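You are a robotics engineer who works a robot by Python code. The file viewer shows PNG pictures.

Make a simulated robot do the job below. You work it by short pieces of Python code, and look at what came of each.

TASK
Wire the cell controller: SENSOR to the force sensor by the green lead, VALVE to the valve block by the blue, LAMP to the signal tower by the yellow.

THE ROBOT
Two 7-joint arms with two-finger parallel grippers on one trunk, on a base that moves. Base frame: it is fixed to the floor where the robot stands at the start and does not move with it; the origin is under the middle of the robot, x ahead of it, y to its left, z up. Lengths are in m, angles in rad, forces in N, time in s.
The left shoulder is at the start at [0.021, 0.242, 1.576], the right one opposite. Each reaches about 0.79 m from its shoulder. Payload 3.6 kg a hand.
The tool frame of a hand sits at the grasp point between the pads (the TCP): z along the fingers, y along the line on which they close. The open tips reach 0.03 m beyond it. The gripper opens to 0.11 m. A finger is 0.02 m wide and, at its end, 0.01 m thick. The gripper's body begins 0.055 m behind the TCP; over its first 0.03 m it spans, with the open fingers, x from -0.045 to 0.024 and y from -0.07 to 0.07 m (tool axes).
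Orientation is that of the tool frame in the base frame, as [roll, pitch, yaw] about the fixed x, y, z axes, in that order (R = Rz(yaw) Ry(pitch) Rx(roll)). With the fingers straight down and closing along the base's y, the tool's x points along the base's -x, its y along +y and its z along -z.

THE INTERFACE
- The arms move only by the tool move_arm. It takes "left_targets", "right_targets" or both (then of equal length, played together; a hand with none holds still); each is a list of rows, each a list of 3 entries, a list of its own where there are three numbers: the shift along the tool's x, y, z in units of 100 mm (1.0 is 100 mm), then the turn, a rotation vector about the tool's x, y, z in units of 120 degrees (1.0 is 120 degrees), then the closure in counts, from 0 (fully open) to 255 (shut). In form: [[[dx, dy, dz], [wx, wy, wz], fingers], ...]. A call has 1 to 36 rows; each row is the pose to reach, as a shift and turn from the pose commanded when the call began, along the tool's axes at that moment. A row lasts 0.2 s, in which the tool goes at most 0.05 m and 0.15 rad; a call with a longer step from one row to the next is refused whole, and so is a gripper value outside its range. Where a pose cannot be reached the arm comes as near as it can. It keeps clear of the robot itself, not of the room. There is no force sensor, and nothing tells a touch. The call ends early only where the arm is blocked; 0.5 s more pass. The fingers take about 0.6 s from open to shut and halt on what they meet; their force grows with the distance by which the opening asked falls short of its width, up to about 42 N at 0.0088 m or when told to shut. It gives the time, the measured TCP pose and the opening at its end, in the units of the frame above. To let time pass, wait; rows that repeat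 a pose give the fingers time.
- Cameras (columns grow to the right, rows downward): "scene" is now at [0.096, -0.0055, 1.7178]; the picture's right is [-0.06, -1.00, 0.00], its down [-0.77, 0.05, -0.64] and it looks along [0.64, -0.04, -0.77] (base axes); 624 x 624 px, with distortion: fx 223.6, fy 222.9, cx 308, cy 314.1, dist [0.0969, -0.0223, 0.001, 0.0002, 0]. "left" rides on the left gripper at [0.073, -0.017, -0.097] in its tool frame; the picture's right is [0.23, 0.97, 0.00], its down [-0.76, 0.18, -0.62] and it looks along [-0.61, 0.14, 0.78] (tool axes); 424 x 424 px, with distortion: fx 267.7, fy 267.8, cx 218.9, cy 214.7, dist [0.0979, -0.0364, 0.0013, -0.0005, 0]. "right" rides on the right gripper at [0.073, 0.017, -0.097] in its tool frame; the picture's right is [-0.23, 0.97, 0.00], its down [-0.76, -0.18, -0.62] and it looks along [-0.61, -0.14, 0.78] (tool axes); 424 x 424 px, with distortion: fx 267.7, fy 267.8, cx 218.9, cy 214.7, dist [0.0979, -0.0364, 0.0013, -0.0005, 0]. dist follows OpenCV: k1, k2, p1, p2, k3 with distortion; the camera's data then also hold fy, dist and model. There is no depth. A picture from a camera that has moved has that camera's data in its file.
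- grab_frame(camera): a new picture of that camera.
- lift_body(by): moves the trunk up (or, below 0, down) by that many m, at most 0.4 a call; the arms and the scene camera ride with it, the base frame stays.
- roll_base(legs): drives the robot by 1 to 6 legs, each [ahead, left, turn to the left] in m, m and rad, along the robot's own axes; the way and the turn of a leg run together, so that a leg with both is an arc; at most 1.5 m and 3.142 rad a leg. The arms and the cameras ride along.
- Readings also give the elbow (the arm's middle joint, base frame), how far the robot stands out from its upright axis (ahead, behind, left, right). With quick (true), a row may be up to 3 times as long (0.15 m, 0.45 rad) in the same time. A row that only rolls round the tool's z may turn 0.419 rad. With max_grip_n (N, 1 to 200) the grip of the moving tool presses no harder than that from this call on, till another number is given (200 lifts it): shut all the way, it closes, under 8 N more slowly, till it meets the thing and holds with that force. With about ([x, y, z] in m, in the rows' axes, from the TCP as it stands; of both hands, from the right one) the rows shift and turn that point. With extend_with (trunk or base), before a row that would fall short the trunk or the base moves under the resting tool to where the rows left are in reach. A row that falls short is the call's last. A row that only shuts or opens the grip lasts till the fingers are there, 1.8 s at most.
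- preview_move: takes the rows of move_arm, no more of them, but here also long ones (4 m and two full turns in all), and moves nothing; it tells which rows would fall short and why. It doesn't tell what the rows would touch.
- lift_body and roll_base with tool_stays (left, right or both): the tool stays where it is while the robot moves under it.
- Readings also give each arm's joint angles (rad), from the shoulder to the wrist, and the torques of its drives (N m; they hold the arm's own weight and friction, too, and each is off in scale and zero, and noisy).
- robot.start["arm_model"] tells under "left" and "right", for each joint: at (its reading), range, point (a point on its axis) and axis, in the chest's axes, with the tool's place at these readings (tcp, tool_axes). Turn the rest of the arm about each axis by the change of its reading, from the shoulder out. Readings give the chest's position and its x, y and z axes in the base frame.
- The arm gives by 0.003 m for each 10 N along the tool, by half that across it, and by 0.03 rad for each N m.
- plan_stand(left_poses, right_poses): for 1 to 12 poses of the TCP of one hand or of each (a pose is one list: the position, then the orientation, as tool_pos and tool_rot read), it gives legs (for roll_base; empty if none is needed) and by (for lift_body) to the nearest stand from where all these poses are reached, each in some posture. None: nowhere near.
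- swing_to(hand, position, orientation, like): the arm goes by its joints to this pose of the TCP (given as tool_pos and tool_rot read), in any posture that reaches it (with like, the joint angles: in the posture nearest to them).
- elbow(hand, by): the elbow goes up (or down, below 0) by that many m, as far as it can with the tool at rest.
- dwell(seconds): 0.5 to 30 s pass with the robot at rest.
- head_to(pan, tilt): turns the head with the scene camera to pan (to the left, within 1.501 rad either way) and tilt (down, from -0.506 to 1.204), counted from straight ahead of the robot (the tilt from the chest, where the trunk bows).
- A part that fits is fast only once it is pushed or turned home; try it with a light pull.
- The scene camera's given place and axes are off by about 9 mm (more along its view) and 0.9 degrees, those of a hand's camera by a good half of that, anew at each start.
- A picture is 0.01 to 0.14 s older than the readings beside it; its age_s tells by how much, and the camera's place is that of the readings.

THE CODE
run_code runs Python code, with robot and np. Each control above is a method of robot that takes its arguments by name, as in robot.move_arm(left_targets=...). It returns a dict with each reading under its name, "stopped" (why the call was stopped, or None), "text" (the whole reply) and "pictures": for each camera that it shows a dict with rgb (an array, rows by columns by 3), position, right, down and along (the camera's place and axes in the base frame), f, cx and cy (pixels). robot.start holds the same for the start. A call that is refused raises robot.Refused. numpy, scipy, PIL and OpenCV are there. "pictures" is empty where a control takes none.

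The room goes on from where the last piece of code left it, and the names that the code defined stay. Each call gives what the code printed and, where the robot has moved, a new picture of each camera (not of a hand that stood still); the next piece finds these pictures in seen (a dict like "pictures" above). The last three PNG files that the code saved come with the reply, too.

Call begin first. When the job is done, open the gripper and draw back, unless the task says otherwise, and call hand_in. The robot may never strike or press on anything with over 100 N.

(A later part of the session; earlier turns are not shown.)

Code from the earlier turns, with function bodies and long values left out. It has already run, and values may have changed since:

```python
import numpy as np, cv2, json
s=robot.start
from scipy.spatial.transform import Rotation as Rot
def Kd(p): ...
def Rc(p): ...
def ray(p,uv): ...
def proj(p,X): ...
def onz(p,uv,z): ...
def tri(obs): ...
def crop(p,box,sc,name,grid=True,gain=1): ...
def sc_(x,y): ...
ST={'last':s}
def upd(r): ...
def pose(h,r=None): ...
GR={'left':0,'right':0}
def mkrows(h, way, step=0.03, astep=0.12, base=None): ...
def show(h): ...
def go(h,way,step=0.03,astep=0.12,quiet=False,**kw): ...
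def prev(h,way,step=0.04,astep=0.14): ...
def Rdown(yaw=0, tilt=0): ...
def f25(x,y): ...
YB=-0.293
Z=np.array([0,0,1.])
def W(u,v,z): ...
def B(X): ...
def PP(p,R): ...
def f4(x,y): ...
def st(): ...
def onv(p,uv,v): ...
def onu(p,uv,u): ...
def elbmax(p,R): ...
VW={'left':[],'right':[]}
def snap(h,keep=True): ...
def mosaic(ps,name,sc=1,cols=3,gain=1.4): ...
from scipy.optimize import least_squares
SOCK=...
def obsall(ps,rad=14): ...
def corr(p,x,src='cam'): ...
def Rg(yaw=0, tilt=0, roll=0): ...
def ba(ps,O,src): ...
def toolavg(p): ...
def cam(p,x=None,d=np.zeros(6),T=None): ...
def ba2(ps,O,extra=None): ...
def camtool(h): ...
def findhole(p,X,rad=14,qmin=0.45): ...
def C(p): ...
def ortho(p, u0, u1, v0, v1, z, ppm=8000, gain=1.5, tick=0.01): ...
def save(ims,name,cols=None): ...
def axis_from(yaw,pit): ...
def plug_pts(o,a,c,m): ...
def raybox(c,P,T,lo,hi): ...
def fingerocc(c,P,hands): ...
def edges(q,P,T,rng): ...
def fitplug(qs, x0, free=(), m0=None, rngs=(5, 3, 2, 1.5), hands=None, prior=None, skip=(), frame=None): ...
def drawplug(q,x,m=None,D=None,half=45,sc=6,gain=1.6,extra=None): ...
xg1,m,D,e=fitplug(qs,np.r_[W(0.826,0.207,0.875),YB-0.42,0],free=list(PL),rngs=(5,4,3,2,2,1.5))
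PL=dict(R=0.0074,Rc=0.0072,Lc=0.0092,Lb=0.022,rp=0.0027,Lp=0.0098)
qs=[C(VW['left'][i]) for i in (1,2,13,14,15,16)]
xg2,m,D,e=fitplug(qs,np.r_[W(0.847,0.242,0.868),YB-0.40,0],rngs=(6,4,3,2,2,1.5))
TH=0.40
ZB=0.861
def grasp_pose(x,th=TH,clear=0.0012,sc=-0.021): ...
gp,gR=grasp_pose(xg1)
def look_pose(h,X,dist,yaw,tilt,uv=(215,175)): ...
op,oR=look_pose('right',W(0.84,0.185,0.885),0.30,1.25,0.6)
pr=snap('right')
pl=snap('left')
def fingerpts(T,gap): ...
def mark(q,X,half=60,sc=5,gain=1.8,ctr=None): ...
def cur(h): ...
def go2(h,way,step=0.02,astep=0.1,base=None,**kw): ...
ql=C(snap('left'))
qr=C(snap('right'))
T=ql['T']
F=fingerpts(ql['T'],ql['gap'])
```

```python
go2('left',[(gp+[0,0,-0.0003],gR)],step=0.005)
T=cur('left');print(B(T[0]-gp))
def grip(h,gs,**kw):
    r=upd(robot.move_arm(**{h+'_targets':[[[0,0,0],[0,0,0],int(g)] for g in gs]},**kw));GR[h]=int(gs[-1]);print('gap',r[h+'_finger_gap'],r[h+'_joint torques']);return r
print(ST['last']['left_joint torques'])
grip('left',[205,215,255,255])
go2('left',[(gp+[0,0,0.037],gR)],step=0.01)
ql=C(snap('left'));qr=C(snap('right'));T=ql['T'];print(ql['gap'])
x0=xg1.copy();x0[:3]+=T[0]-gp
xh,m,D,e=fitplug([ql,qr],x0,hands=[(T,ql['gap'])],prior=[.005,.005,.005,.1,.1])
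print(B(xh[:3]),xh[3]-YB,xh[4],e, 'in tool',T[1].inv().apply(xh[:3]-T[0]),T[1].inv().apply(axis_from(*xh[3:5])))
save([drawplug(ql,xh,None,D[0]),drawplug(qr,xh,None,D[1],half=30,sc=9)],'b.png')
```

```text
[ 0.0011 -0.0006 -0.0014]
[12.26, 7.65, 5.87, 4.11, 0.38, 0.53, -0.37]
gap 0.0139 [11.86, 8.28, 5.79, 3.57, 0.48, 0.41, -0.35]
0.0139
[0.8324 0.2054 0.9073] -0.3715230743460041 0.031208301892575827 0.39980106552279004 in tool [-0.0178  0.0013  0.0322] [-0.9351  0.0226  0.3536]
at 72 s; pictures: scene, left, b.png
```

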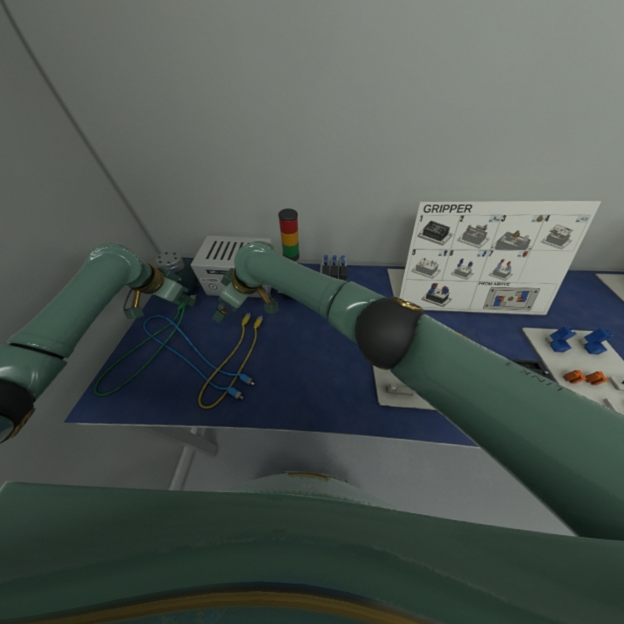

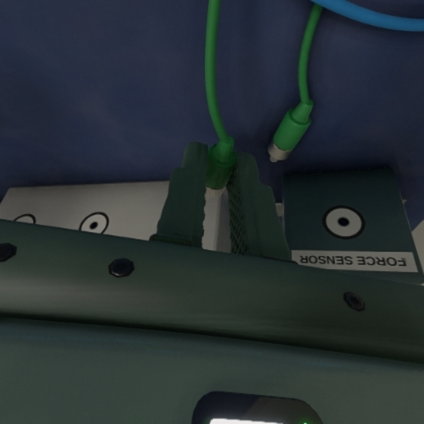

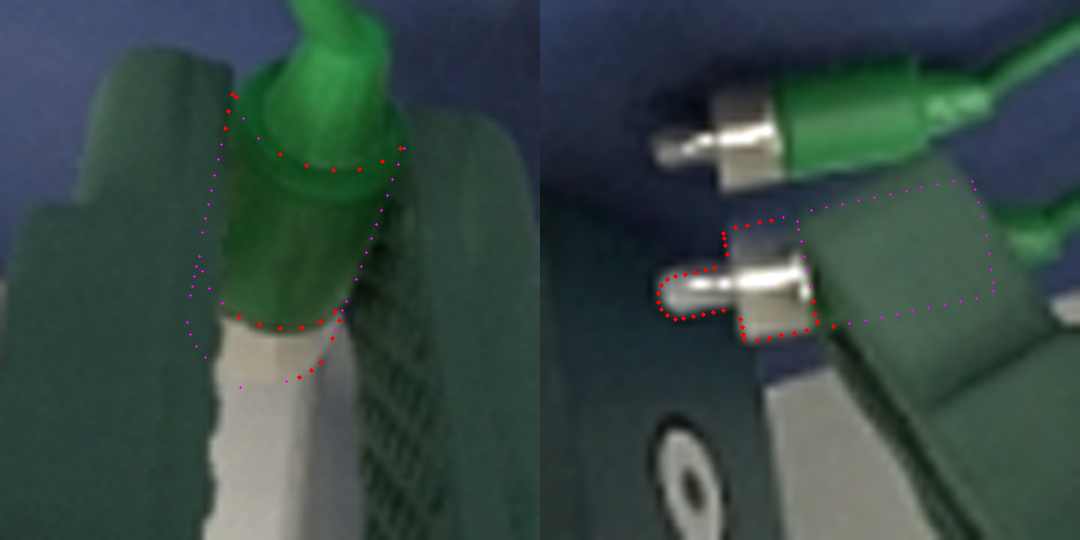

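```python
YS=YB+0.0165;N=axis_from(YS,0);NV=np.cross(Z,N)
def refine(p,rad=5,verbose=False):
    q=cam(p);ob=[]
    for n,X in SOCK.items():
        if n in PLUGGED: continue
        c=findhole(q,X,rad)
        if c is not None and np.linalg.norm(c-proj(q,X)[0])<3.5: ob.append((n,X,c))
    if ob:
        def res(d):
            qq=cam(p,d=d);return np.r_[np.concatenate([(proj(qq,X)[0]-c)/0.2 for n,X,c in ob]),d/np.array([.0005]*3+[.001]*3)]
        o=least_squares(res,np.zeros(6),x_scale=.001,loss='soft_l1',f_scale=2);p['d']=o.x
    if verbose: print(p['h'],[n for n,_,_ in ob],p.get('d',np.zeros(6))[:3])
    return C(p)
PLUGGED=set()
def intool(q,T):
    q=dict(q);t,R=T;Ri=R.inv()
    q['position']=Ri.apply(q['position']-t)
    for k in('right','down','along'): q[k]=Ri.apply(q[k])
    q['T']=(Ri.apply(q['T'][0]-t),Ri*q['T'][1]);return q
HOLD={}
def sethold(h,x,T):
    a=T[1].inv().apply(axis_from(*x[3:5]));o=T[1].inv().apply(x[:3]-T[0]);HOLD[h]=[o,a]
def held(h,T):
    o,a=HOLD[h];a=T[1].apply(a);return np.r_[T[0]+T[1].apply(o),np.arctan2(a[1],a[0]),np.arcsin(a[2])]
def plug_to(h,X,yaw=None,pit=0):
    o,a=HOLD[h];yaw=YS if yaw is None else yaw
    th=np.arctan2(a[2],-a[0]);R=Rg(yaw-YB-np.arcsin(a[1]),th+pit)
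    return np.array(X)-R.apply(o),R
YC={'left':0.0007,'right':0.0}
def measure(h,sock=None,name='b.png',update=True,keep=None):
    oth='right' if h=='left' else 'left'
    qa=refine(snap(h),verbose=True);qb=refine(snap(oth),verbose=True);T=qa['T']
    # fit in a frame whose x is the tool's -x: priors can then hold y and yaw
    F=(T[0],T[1]*Rot.from_euler('y',np.pi))
    o,a=HOLD[h];Fm=Rot.from_euler('y',np.pi);o2=Fm.apply(o);a2=Fm.apply(a)
    x0=np.r_[o2[0],YC[h],o2[2],0,np.arcsin(a2[2])]
    qs=[intool(qa,F),intool(qb,F)];Tt=qs[0]['T']
    x,m,D,e=fitplug(qs,x0,hands=[(Tt,qa['gap'])],prior=[.003,.0002,.003,.004,.03],skip=(6,),rngs=(3,2,1.5,1.5))
    on,an=Fm.apply(x[:3]),Fm.apply(axis_from(*x[3:5]))
    print('in tool',on,an,'change',on-o,'e',round(e,2),'gap',qa['gap'])
    old=HOLD[h];HOLD[h]=[on,an];xw=held(h,T)
    if not update: HOLD[h]=old
    ex=None
    if sock:
        S_=SOCK[sock];tip=xw[:3]+axis_from(*xw[3:5])*PL['Lp'];d=tip-S_;dc=xw[:3]-S_
        print('tip-socket mm (n,left,up)',np.round(np.array([d@N,d@NV,d[2]])*1000,1),'collar',np.round(np.array([dc@N,dc@NV,dc[2]])*1000,1),'yaw',round(xw[3]-YS,3),'pitch',round(xw[4],3))
        ex=F[1].inv().apply(np.array([S_,S_-0.005*N])-F[0])
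    save([drawplug(qs[0],x,None,D[0],half=50,sc=6,extra=ex),drawplug(qs[1],x,None,D[1],half=30,sc=10,extra=ex)],name)
    return T,xw
HOLD['left']=[np.array([-0.0178,0.0007,0.0322]),np.array([-0.935,0,0.354])]
tp,tR=plug_to('left',SOCK['SENSOR']-N*0.024);print(B(tp),elbmax(tp,tR))
go2('left',[(tp-N*0.012,tR),(tp,tR)],step=0.01,astep=0.06);st()
T,xw=measure('left','SENSOR')
```

```text
[0.8288 0.1616 0.9295] (0.28, 0.499, 0.16)
left B [0.8297 0.1607 0.9298] elbowB [0.4776 0.2103 1.0743] q [0.628, 0.524, -0.391, 1.389, 1.07, -1.695, 0.775] gap 0.0139
right B [0.7735 0.0483 0.9752] elbowB [ 0.559  -0.2757  1.1754] q [1.162, -0.393, -1.258, 0.621, 1.407, -1.07, -0.068] gap 0.1102
base [ 0.2642 -0.1782] -0.29 out [0.586, 0.316, 0.46, 0.311] chest [ 0.2909 -0.1789  1.2956]
left ['fs', 'SENSOR', 'VALVE'] [ 0.     -0.0002 -0.0004]
right ['SENSOR', 'VALVE'] [-0.0002  0.0002 -0.0003]
in tool [-0.0182  0.0009  0.0326] [-0.9218  0.0004  0.3878] change [-0.0004  0.0002  0.0004] e 0.25 gap 0.0139
tip-socket mm (n,left,up) [-13.5  -0.8  -0.4] collar [-23.3  -0.9  -0. ] yaw 0.004 pitch -0.035
at 74 s; pictures: scene, left, b.png
```

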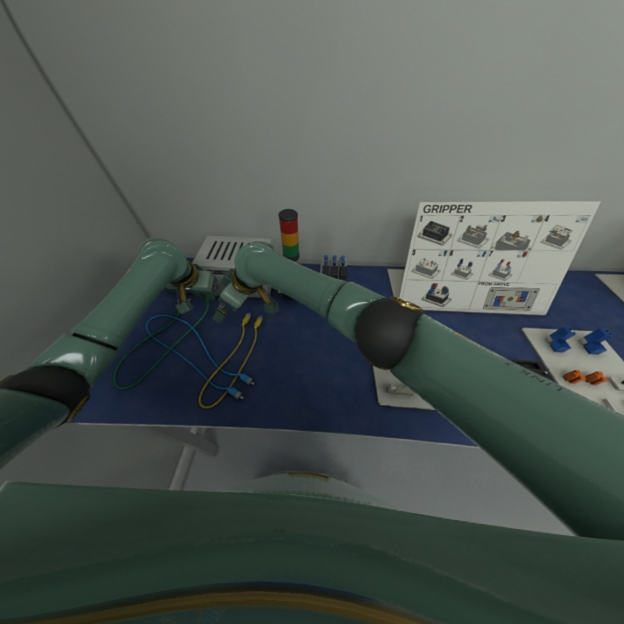

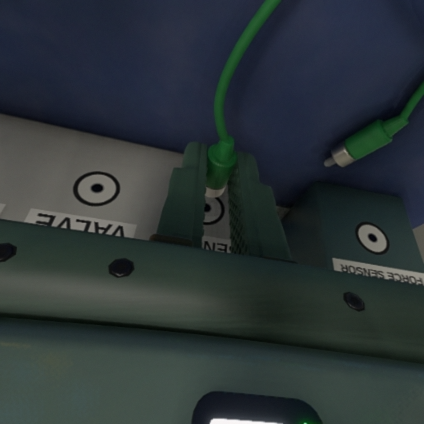

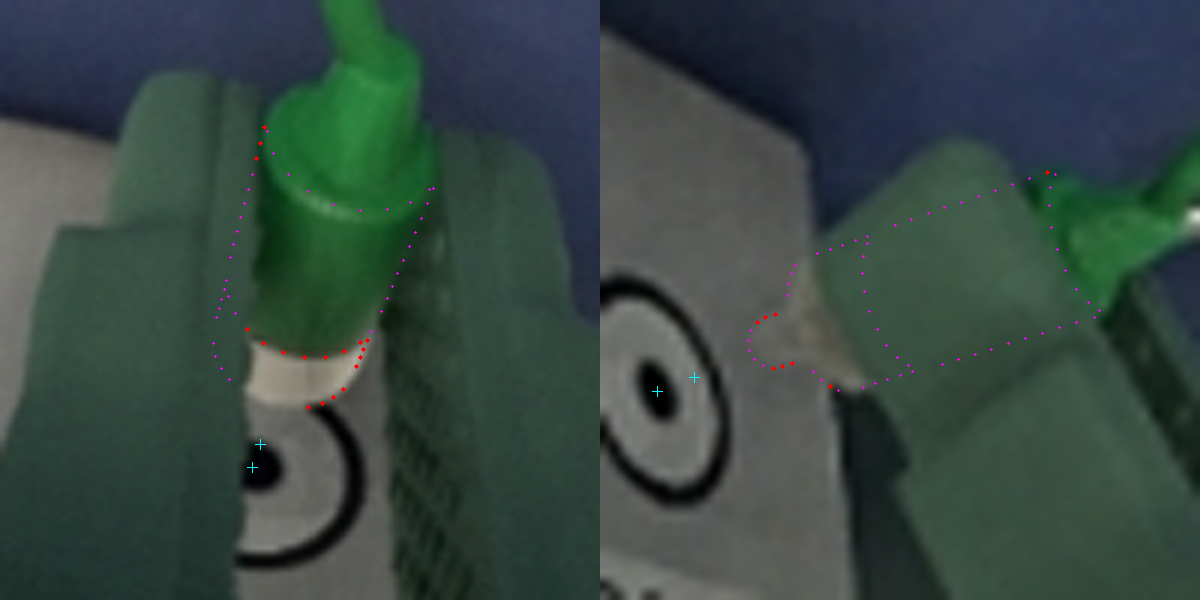

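```python
def refine(p,rad=5,verbose=False):
    q=cam(p);ob=[]
    for n,X in SOCK.items():
        if n in PLUGGED: continue
        ringp=np.array([X+0.0045*(np.cos(t)*NV+np.sin(t)*Z) for t in np.arange(0,6.28,.8)])
        if fingerocc(q['position'],ringp,[(q['T'],q['gap']-0.001)]).any(): continue
        c=findhole(q,X,rad)
        if c is not None and np.linalg.norm(c-proj(q,X)[0])<3.5: ob.append((n,X,c))
    if ob:
        def res(d):
            qq=cam(p,d=d);return np.r_[np.concatenate([(proj(qq,X)[0]-c)/0.2 for n,X,c in ob]),d/np.array([.0005]*3+[.001]*3)]
        o=least_squares(res,np.zeros(6),x_scale=.001,loss='soft_l1',f_scale=2);p['d']=o.x
    if verbose: print(p['h'],[n for n,_,_ in ob],p.get('d',np.zeros(6))[:3])
    return C(p)
HOLD['left']=[np.array([-0.018,0.0008,0.0324]),np.array([-np.cos(.385),0,np.sin(.385)])]
tp,tR=plug_to('left',SOCK['SENSOR']-N*0.0135)
go2('left',[(tp,tR)],step=0.005,base=T)
T,xw=measure('left','SENSOR',update=False)
print(ST['last']['left_joint torques'])
```

```text
left ['fs', 'VALVE'] [-0.0001 -0.0003 -0.0004]
right ['SENSOR', 'VALVE'] [-0.0002  0.0001 -0.0004]
in tool [-0.0195  0.0013  0.0341] [-0.9252 -0.0003  0.3794] change [-0.0015  0.0005  0.0017] e 0.28 gap 0.0139
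tip-socket mm (n,left,up) [-1.2  1.3 -0.9] collar [-11.    1.2  -0.9] yaw 0.005 pitch -0.003
[14.48, 4.79, 5.26, 3.99, 0.19, 0.43, -0.43]
at 75 s; pictures: scene, left, b.png
```

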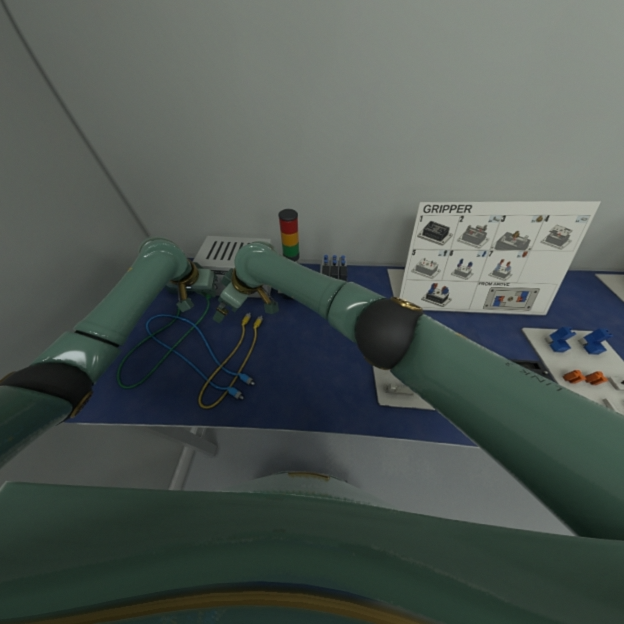

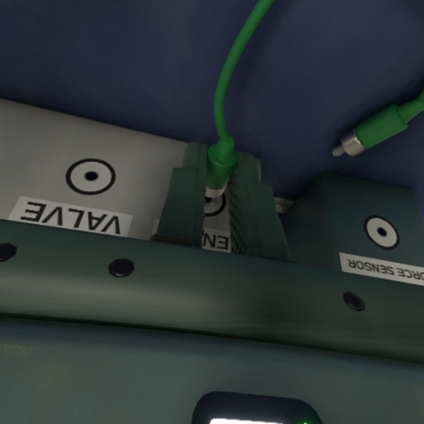

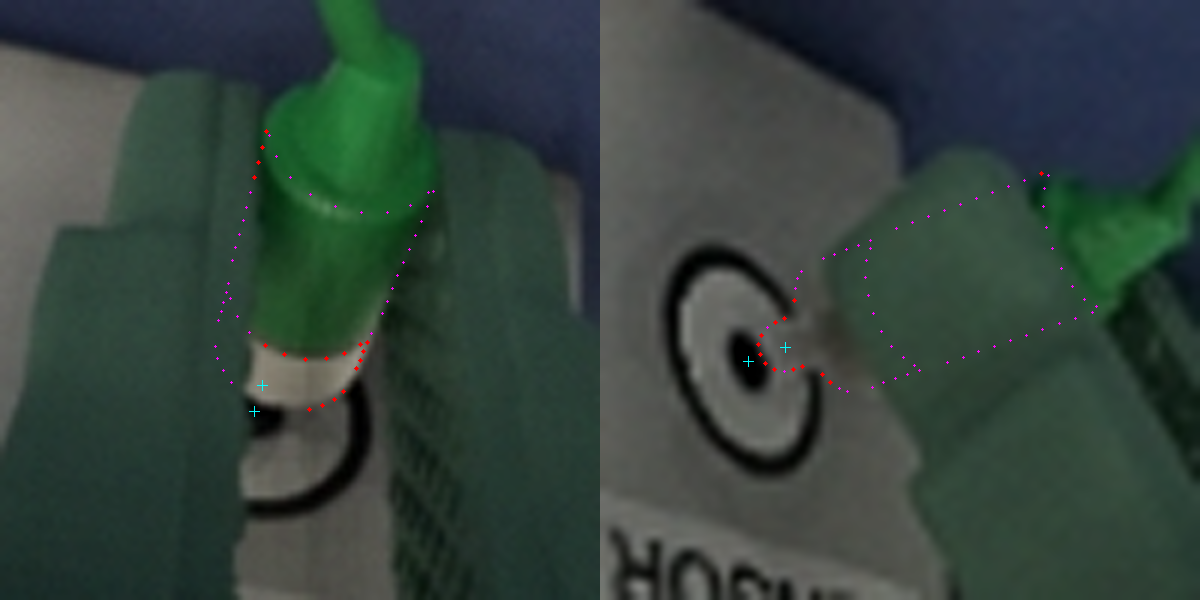

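```python
AM=s['arm_model']
def jac(h,r=None):
    r=r or ST['last'];m=AM[h];q=np.array(r[h+'_joint angles'])-m['at']
    R=Rot.identity();t=np.zeros(3);ax=[];pt=[]
    for i in range(7):
        a=R.apply(m['axis'][i]);p=R.apply(m['point'][i])+t;ax.append(a);pt.append(p)
        Ri=Rot.from_rotvec(a*q[i]);R=Ri*R;t=Ri.apply(t-p)+p
    tcp=R.apply(m['tcp'])+t+R.apply(np.array(m['tool_axes'][2])*0.03);Cx=np.array(r['chest axes']).T
    return np.array([Cx@np.cross(ax[i],tcp-pt[i]) for i in range(7)])
def force(h,tau0):
    r=ST['last'];dt=np.array(r[h+'_joint torques'])-tau0;w=1/np.array([1,1,.7,.7,.2,.2,.2])
    f=np.linalg.lstsq(jac(h)*w[:,None],dt*w,rcond=None)[0];return np.round([f@N,f@NV,f[2]],1)
def rel(h,d,n=1,g=None,**kw):
    R=pose(h)[1];dl=R.inv().apply(d)*10
    if g is not None: GR[h]=g
    return upd(robot.move_arm(**{h+'_targets':[[(dl*(i+1)/n).tolist(),[0,0,0],GR[h]] for i in range(n)]},**kw))
def where(h,sock):
    q=refine(snap(h,False));xw=held(h,q['T']);dc=xw[:3]-SOCK[sock]
    return np.round(np.array([dc@N,dc@NV,dc[2]])*1000,1),round(xw[3]-YS,3),round(xw[4],3)
PLUGGED.add('SENSOR')
tau0=np.array(ST['last']['left_joint torques'])
print(where('left','SENSOR'))
for k in range(4):
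    rel('left',N*0.003,2);f=force('left',tau0);print(3*(k+1),where('left','SENSOR'),f)
    if abs(f[0])>15: break
T,xw=measure('left','SENSOR',update=False)
```

```text
(array([-12.9,   0.7,   0.1]), np.float64(0.005), np.float64(0.002))
3 (array([-10.9,   1.5,  -0.1]), np.float64(0.005), np.float64(0.001)) [ 0.8  0.  -1. ]
6 (array([-7.6,  0.1,  0.3]), np.float64(0.002), np.float64(0.004)) [-0.3  1.8 -0. ]
9 (array([-6.4,  0.2,  0.4]), np.float64(-0.001), np.float64(-0.001)) [2.5 3.  1.1]
12 (array([-4.6,  0.1,  0.3]), np.float64(-0.0), np.float64(-0.003)) [ 6.   3.4 -0.7]
left ['fs', 'VALVE'] [-0.0004 -0.0002 -0.0003]
right ['VALVE'] [0.0001 0.0002 0.0004]
in tool [-0.0196  0.0011  0.0344] [-0.9237  0.      0.3831] change [-0.0016  0.0003  0.002 ] e 0.35 gap 0.0139
tip-socket mm (n,left,up) [ 7.3  0.4 -1.1] collar [-2.4  0.4 -1. ] yaw -0.0 pitch -0.012
at 78 s; pictures: scene, left, b.png
```

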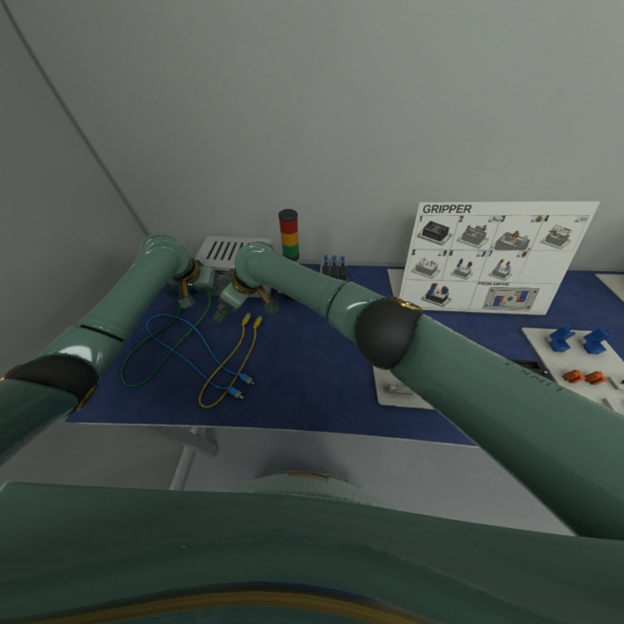

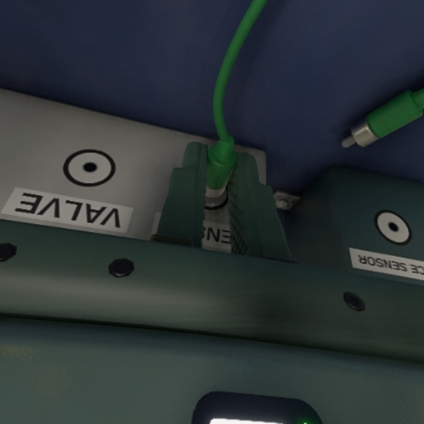

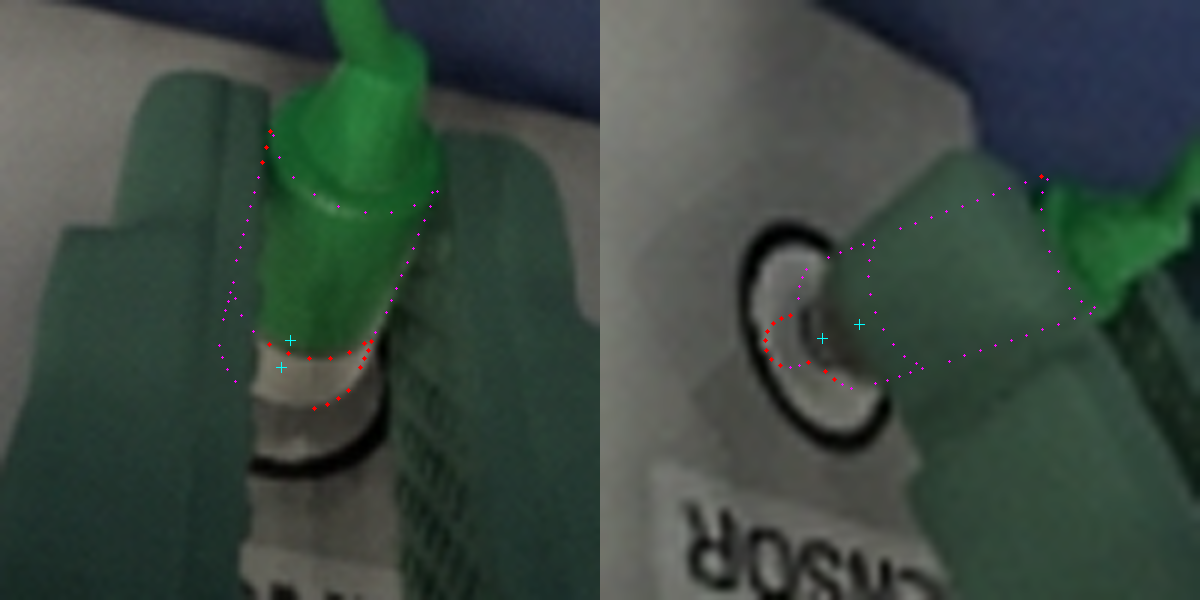

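```python
for k in range(5):
    rel('left',N*0.002,1);f=force('left',tau0);w=where('left','SENSOR');print(12+2*(k+1),w,f)
    if abs(f[0])>20 or w[0][0]>0.5: break
T,xw=measure('left','SENSOR',update=False)
```

```text
14 (array([-3.6,  0. ,  0.3]), np.float64(0.001), np.float64(-0.01)) [ 9.8  2.1 -0.2]
16 (array([-0.6,  0.1,  0.3]), np.float64(0.002), np.float64(-0.004)) [ 9.3  1.7 -2.3]
18 (array([0.5, 0. , 0.2]), np.float64(0.0), np.float64(-0.007)) [11.   3.1 -0.6]
20 (array([0.5, 0. , 0.3]), np.float64(-0.001), np.float64(-0.011)) [13.7  3.7  0.7]
22 (array([0.5, 0.1, 0.3]), np.float64(-0.001), np.float64(-0.011)) [17.6  4.  -2.3]
left ['fs', 'VALVE'] [ 0.0004 -0.0001 -0.0003]
right ['VALVE'] [0.0001 0.0008 0.001 ]
in tool [-0.0158  0.0008  0.03  ] [-0.9049  0.0003  0.4257] change [ 0.0022 -0.     -0.0024] e 0.25 gap 0.0139
tip-socket mm (n,left,up) [7.4 0.  1.1] collar [-2.4  0.1  1.7] yaw -0.001 pitch -0.066
at 80 s; pictures: scene, left, b.png
```

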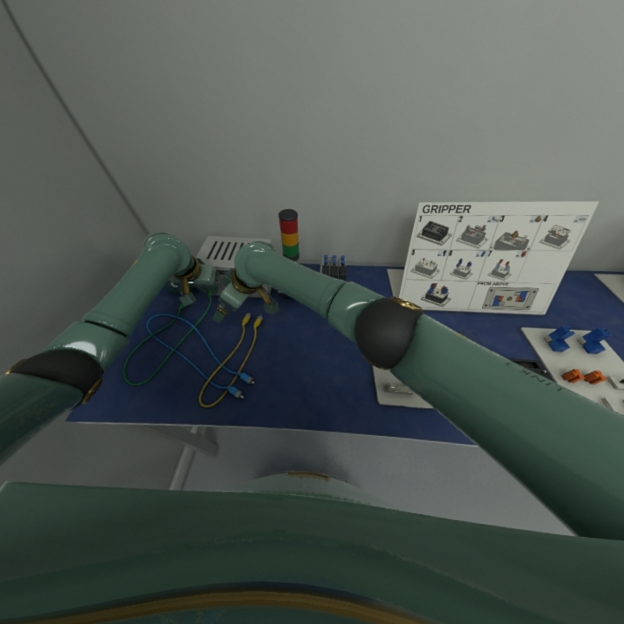

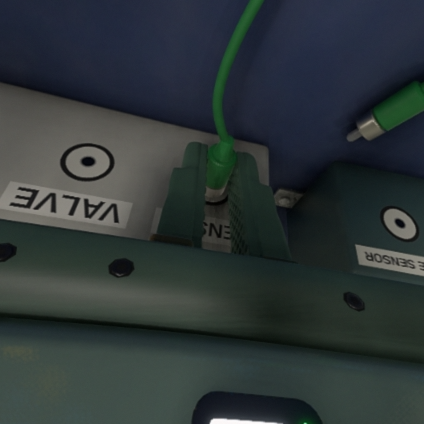

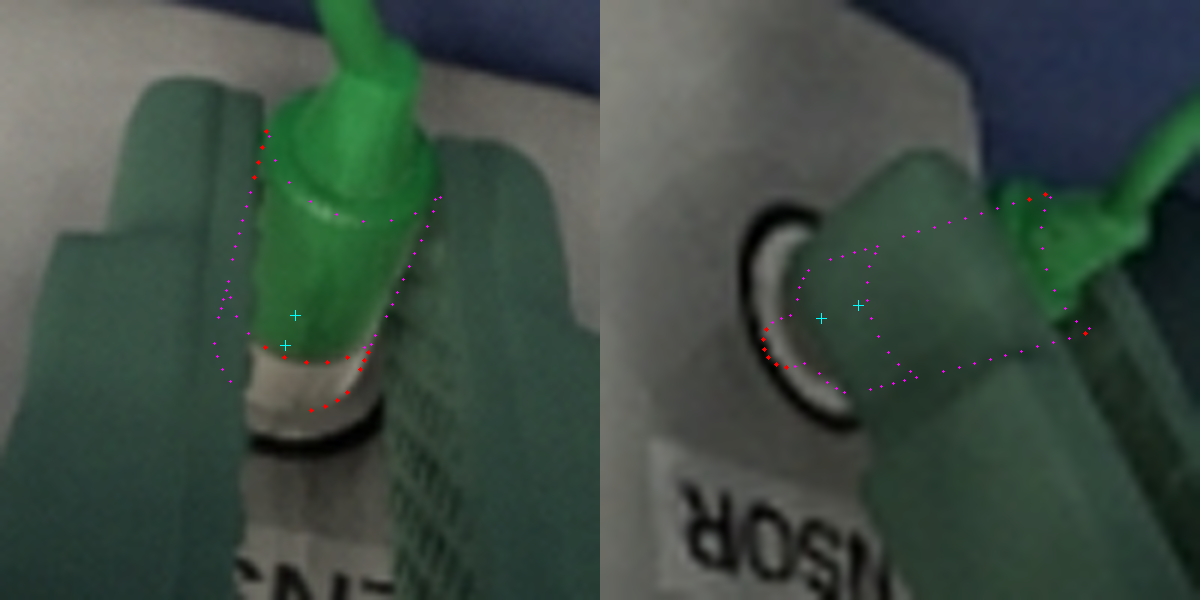

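```python
for d in (-0.005,-0.004,-0.002,-0.001):
    rel('left',N*d,2);print(d,where('left','SENSOR'),force('left',tau0))
rel('left',N*0.004,2);print(where('left','SENSOR'),force('left',tau0))
```

```text
-0.005 (array([0.5, 0. , 0.3]), np.float64(0.0), np.float64(-0.006)) [ 9.4  2.6 -0.9]
-0.004 (array([0.5, 0.1, 0.2]), np.float64(0.002), np.float64(0.003)) [-2.7  1.7 -0.2]
-0.002 (array([ 0.6, -0. ,  0.2]), np.float64(0.003), np.float64(0.007)) [-6.2  2.2  0.3]
-0.001 (array([ 0.1, -0. ,  0.2]), np.float64(0.003), np.float64(0.008)) [-9.9  1.9  1.9]
(array([-0.1,  0. ,  0.2]), np.float64(0.002), np.float64(0.002)) [-0.   2.8 -0.2]
at 83 s; pictures: scene
```

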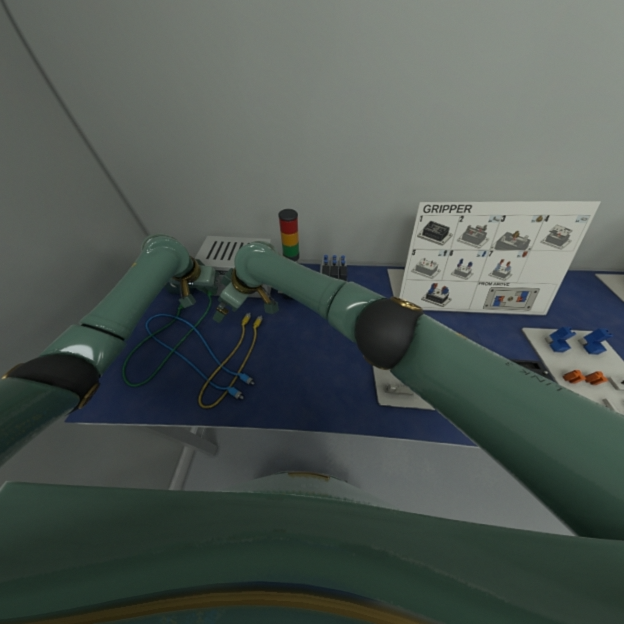

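```python
rel('left',N*0.007,3);print(where('left','SENSOR'),force('left',tau0))
rel('left',-N*0.006,3);print(where('left','SENSOR'),force('left',tau0))
grip('left',[215,200,180,180])
T=cur('left')
go2('left',[(T[0]+T[1].apply([0,0,-0.04]),T[1]),(W(0.80,0.21,0.98),Rg(-0.2,0.4))],step=0.015)
ql=refine(snap('left'),verbose=True);qr=refine(snap('right'),verbose=True)
x,m,D,e=fitplug([ql,qr],np.r_[SOCK['SENSOR'],YS,0],skip=(4,5,2),rngs=(3,2,1.5));d=x[:3]-SOCK['SENSOR'];print(d@N,d@NV,d[2],x[3]-YS,x[4],e)
save([drawplug(ql,x,None,D[0],half=50,sc=6),drawplug(qr,x,None,D[1],half=30,sc=10)],'b.png')
save([ortho(ql,0.76,0.88,0.17,0.31,0.868,5000)],'a.png')
```

```text
(array([0.6, 0. , 0.2]), np.float64(-0.0), np.float64(-0.008)) [14.1  3.8 -1.6]
(array([0.5, 0.1, 0.2]), np.float64(-0.001), np.float64(0.0)) [ 3.7  2.4 -0.7]
gap 0.0325 [14.53, 5.2, 5.47, 4.32, 0.29, 0.43, -0.39]
left ['fs', 'VALVE'] [-0.0003  0.      0.0004]
right ['VALVE'] [0.0001 0.0002 0.0003]
0.0006034297119711027 0.002297467176782369 -0.001387236503817113 0.05703401868393798 -0.05873339736734358 0.1770999303473438
at 88 s; pictures: scene, left, b.png, a.png
```

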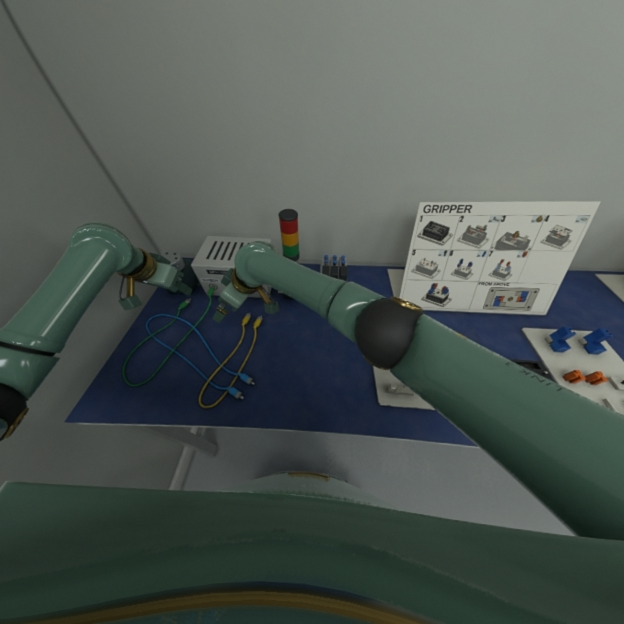

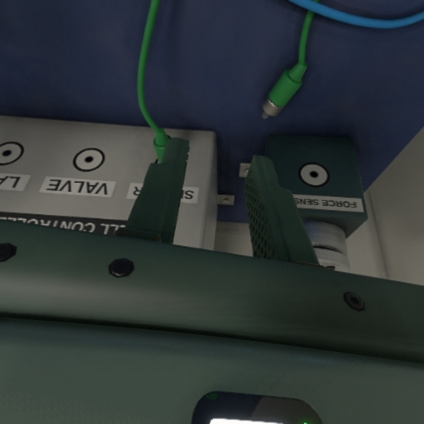

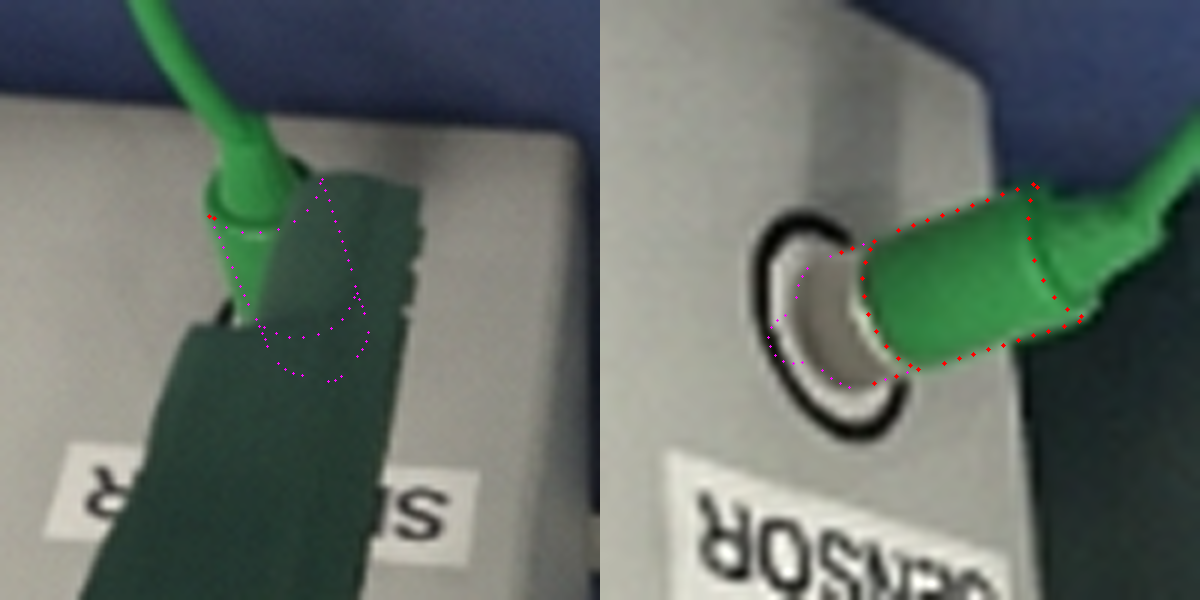

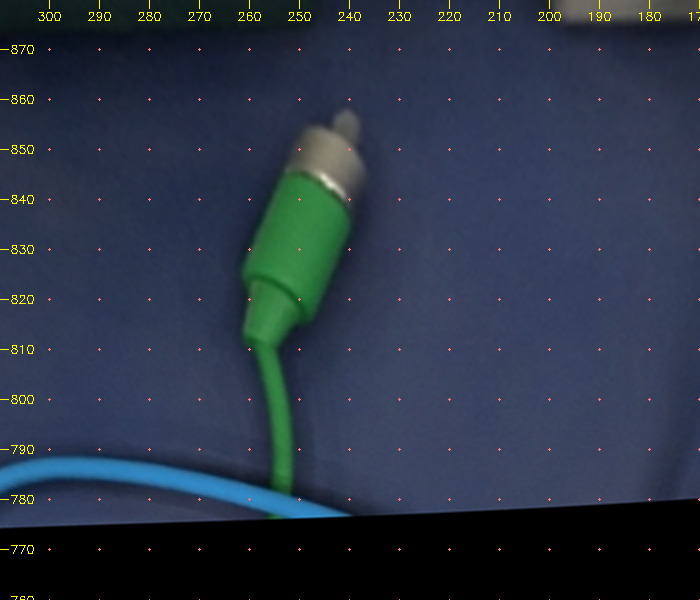

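```python
def locate(h,x0,name='a.png',both=True):
    oth='right' if h=='left' else 'left'
    qa=refine(snap(h));qs=[qa]+([refine(snap(oth))] if both else [])
    x0=np.array(x0);x0[2]=0.8683;x0[4]=0
    x,m,D,e=fitplug(qs,x0,hands=[(qa['T'],qa['gap'])],prior=[.01,.01,.0003,.3,.01],rngs=(6,4,3,2,1.5))
    print('plug',B(x[:3]),round(x[3]-YB,3),round(x[4],3),'e',round(e,2))
    save([drawplug(q,x,None,d,half=hf,sc=300//hf) for q,d,hf in zip(qs,D,(50,30))],name)
    return x
gp,gR=grasp_pose(xg2);print(B(gp),elbmax(gp,gR))
go2('left',[(gp+[0,0,0.05],gR),(gp+[0,0,0.03],gR)])
xg2=locate('left',xg2);st()
```

```text
[0.8203 0.254  0.8937] (0.296, 0.543, 0.281)
plug [0.8478 0.2431 0.869 ] -0.388 -0.016 e 0.33
left B [0.8194 0.2539 0.9228] elbowB [0.4637 0.2497 1.099 ] q [0.614, 0.665, -0.264, 1.189, 1.318, -1.541, 0.017] gap 0.0325
right B [0.7731 0.0482 0.9753] elbowB [ 0.558  -0.2751  1.1757] q [1.164, -0.393, -1.257, 0.62, 1.408, -1.07, -0.068] gap 0.1102
base [ 0.2642 -0.1782] -0.29 out [0.583, 0.316, 0.517, 0.311] chest [ 0.2897 -0.1791  1.2959]
at 90 s; pictures: scene, left, a.png
```

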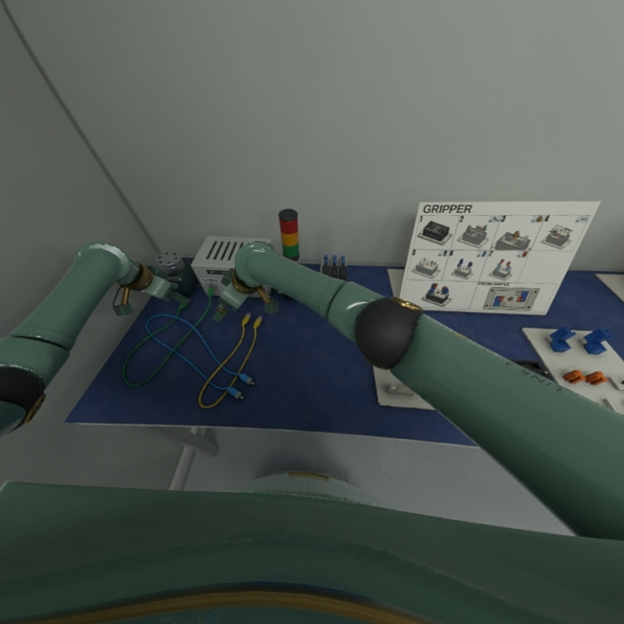

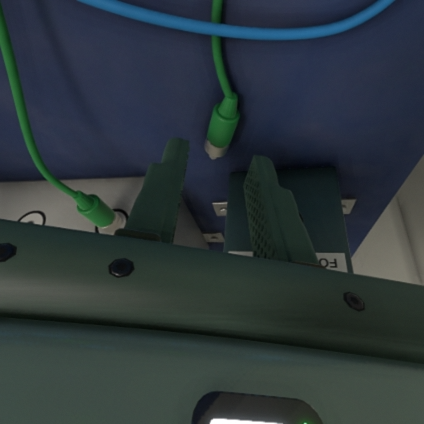

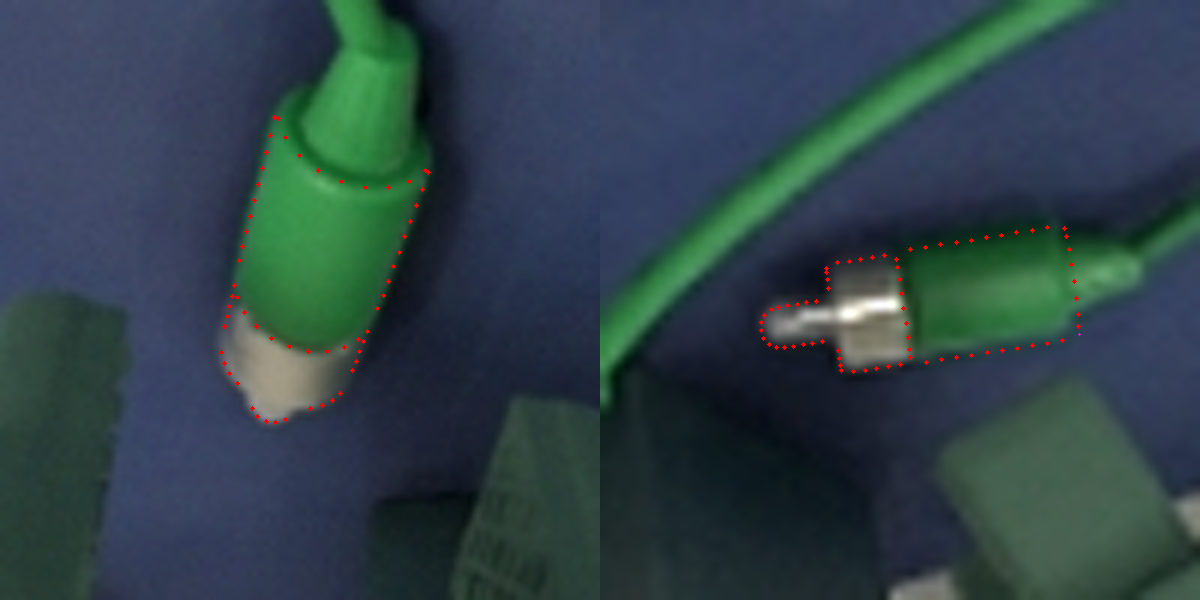

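```python
def pick(h,x,lift=0.03,th=TH):
    gp,gR=grasp_pose(x,th);gp=gp-gR.apply([0,YC[h],0])
    go2(h,[(gp+[0,0,0.012],gR),(gp+[0,0,0.002],gR)],step=0.01)
    go2(h,[(gp+[0,0,-0.0003],gR)],step=0.005)
    T=cur(h);print('at',B(T[0]-gp),(gR.inv()*T[1]).as_rotvec())
    grip(h,[205,215,255,255])
    T=cur(h);x=x.copy();x[2]=0.8683;x[4]=0;sethold(h,x,T);o,a=HOLD[h];o[1]=YC[h];a[1]=0;a/=np.linalg.norm(a);print('expected',HOLD[h])
    rel(h,Z*lift,3)
pick('left',xg2)
T,xw=measure('left',update=False)
```

```text
at [-0.0007  0.0012 -0.0006] [ 0.0058 -0.     -0.0053]
gap 0.0131 [12.74, 8.08, 5.22, 4.13, 0.49, 0.42, -0.43]
expected [array([-0.0177,  0.0007,  0.0344]), array([-0.9212,  0.    ,  0.3891])]
left [] [0. 0. 0.]
right ['VALVE'] [0.0001 0.0001 0.0003]
in tool [-0.0181  0.001   0.0337] [-0.9032  0.0002  0.4291] change [-0.0005  0.0003 -0.0007] e 0.21 gap 0.0132
at 93 s; pictures: scene, left, b.png
```

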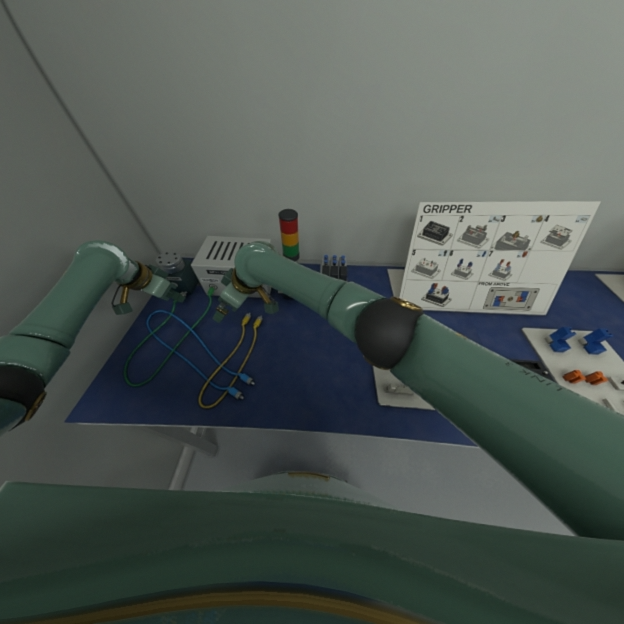

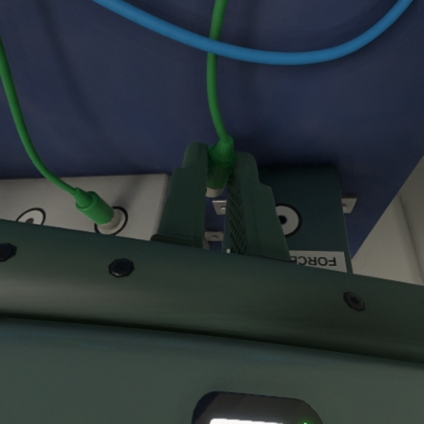

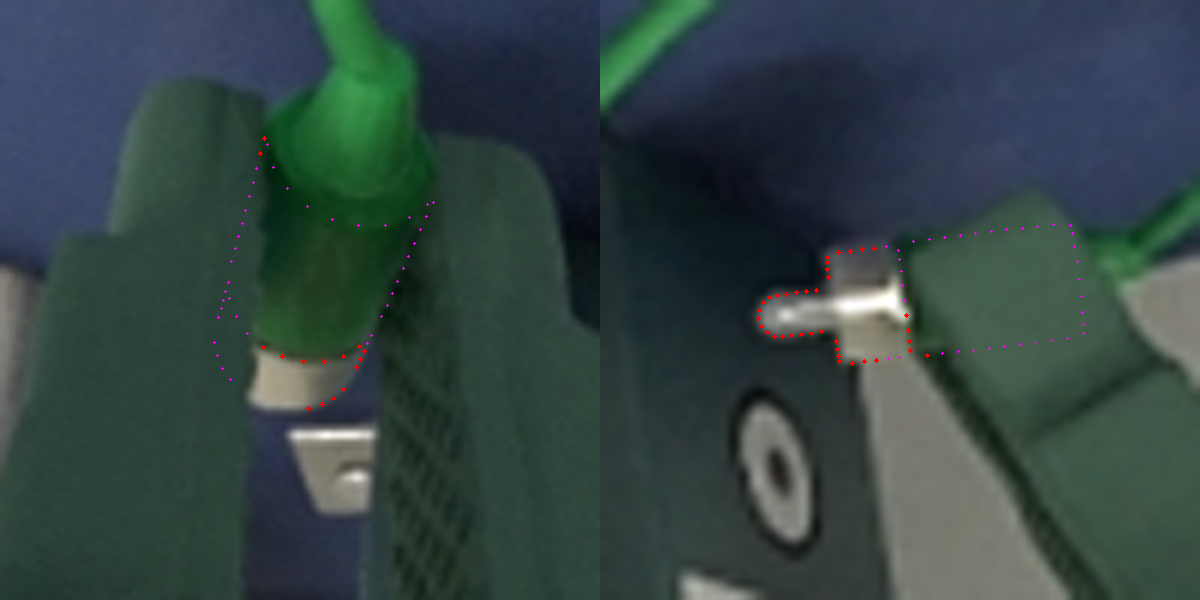

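```python
HOLD['left']=[np.array([-0.0178,0.0008,0.0336]),np.array([-np.cos(.40),0,np.sin(.40)])]
SOCK['fs']=W(0.8789,0.2854,0.9056)
tp,tR=plug_to('left',SOCK['fs']-N*0.022);print(B(tp),elbmax(tp,tR))
go2('left',[(tp-N*0.008,tR),(tp,tR)],step=0.01,astep=0.06);st()
def check(h,sock,name='b.png'):
    oth='right' if h=='left' else 'left'
    qa=refine(snap(h),verbose=True);qb=refine(snap(oth),verbose=True);T=qa['T'];xw=held(h,T)
    S_=SOCK[sock];tip=xw[:3]+axis_from(*xw[3:5])*PL['Lp'];d=tip-S_;dc=xw[:3]-S_
    print('tip-socket mm (n,left,up)',np.round(np.array([d@N,d@NV,d[2]])*1000,1),'collar',np.round(np.array([dc@N,dc@NV,dc[2]])*1000,1),'yaw',round(xw[3]-YS,3),'pitch',round(xw[4],3))
    ex=np.array([S_,S_+N*(d@N-0.0025)]+[S_+0.0115*(np.cos(t)*NV+np.sin(t)*Z) for t in np.arange(0,6.28,np.pi/4)])
    save([drawplug(qa,xw,None,None,half=50,sc=6,extra=ex),drawplug(qb,xw,None,None,half=30,sc=10,extra=ex,gain=2)],name)
    return T
T=check('left','fs')
```

```text
[0.8274 0.2838 0.9296] (0.307, 0.531, 0.283)
left B [0.8262 0.2832 0.9296] elbowB [0.4613 0.2507 1.0941] q [0.621, 0.667, -0.253, 1.194, 1.154, -1.517, 0.407] gap 0.0132
right B [0.7734 0.0481 0.9751] elbowB [ 0.558  -0.2751  1.1757] q [1.164, -0.393, -1.257, 0.618, 1.408, -1.07, -0.068] gap 0.1102
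base [ 0.2642 -0.1782] -0.29 out [0.583, 0.316, 0.518, 0.311] chest [ 0.2883 -0.1784  1.2962]
left [] [0. 0. 0.]
right ['VALVE'] [0.0001 0.     0.0003]
tip-socket mm (n,left,up) [-14.   -0.1   0. ] collar [-23.8  -0.1   0. ] yaw -0.006 pitch 0.0
at 95 s; pictures: scene, left, b.png
```

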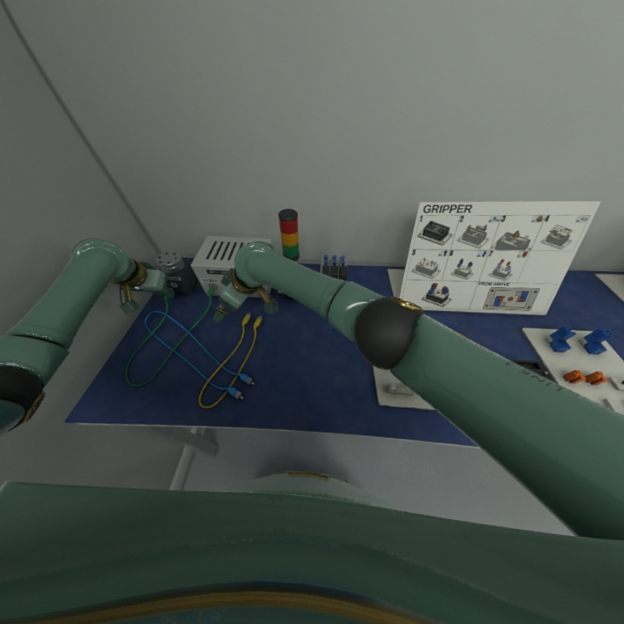

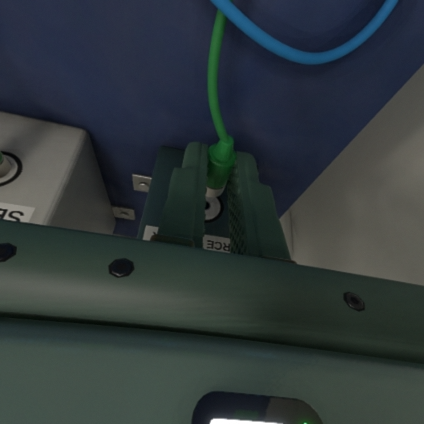

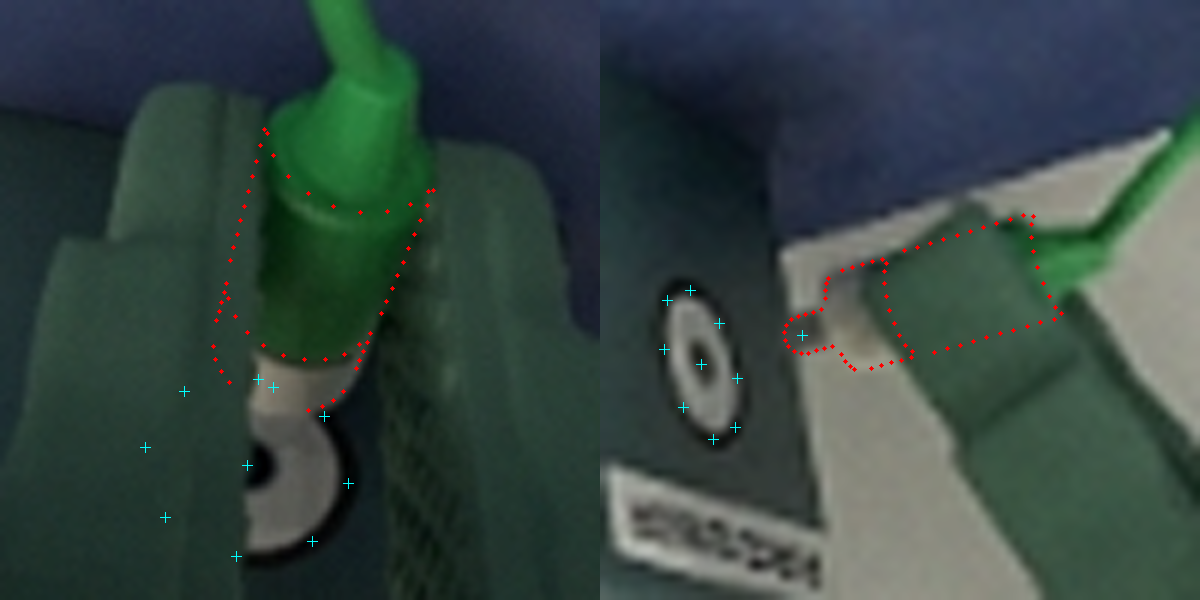

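```python
def insert(h,sock,fmax=16):
    w=where(h,sock)[0]/1000
    rel(h,N*(-0.0128-w[0])-NV*w[1]*.7-Z*w[2]*.7,3)
    tau0=np.array(ST['last'][h+'_joint torques']);PLUGGED.add(sock)
    w0=where(h,sock);print('start',w0);c=0
    for k in range(12):
        d=0.003 if k<4 else 0.002
        rel(h,N*d,2);c+=d;f=force(h,tau0);w=where(h,sock);print(round(c*1000),w,f)
        if f[0]>fmax or (w[0][0]<-6.5 and f[0]>7): break
    lag=c-(w[0][0]-w0[0][0])/1000;print('lag',lag)
    return tau0,lag
tau0,lag=insert('left','fs')
T=check('left','fs')
```

```text
start (array([-11.5,  -0.2,   0.1]), np.float64(-0.007), np.float64(0.002))
3 (array([-9.4,  0.3, -0.2]), np.float64(-0.004), np.float64(-0.0)) [-0.1 -1.6  0.1]
6 (array([-7.7,  0.9, -0.1]), np.float64(-0.007), np.float64(-0.005)) [ 3.6 -0.2  0.6]
9 (array([-5.8,  0.8,  0.1]), np.float64(-0.005), np.float64(-0.007)) [ 6.8 -1.1  0. ]
12 (array([-5.1, -0.1, -0.2]), np.float64(-0.006), np.float64(-0.012)) [11.4 -0.5  0.1]
14 (array([-0.6,  0.9,  0.7]), np.float64(-0.006), np.float64(-0.01)) [ 9.3 -1.1 -0.1]
16 (array([-0.8,  1.4, -0. ]), np.float64(-0.005), np.float64(-0.013)) [11.9 -0.6  0.6]
18 (array([-1.3,  0.2,  0.4]), np.float64(-0.006), np.float64(-0.017)) [17.7  0.8 -1.8]
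lag 0.007800000000000003
left [] [0. 0. 0.]
right ['VALVE'] [ 0.0005 -0.0004  0.0006]
tip-socket mm (n,left,up) [8.5 0.1 0.2] collar [-1.3  0.2  0.4] yaw -0.006 pitch -0.017
at 101 s; pictures: scene, left, b.png
```

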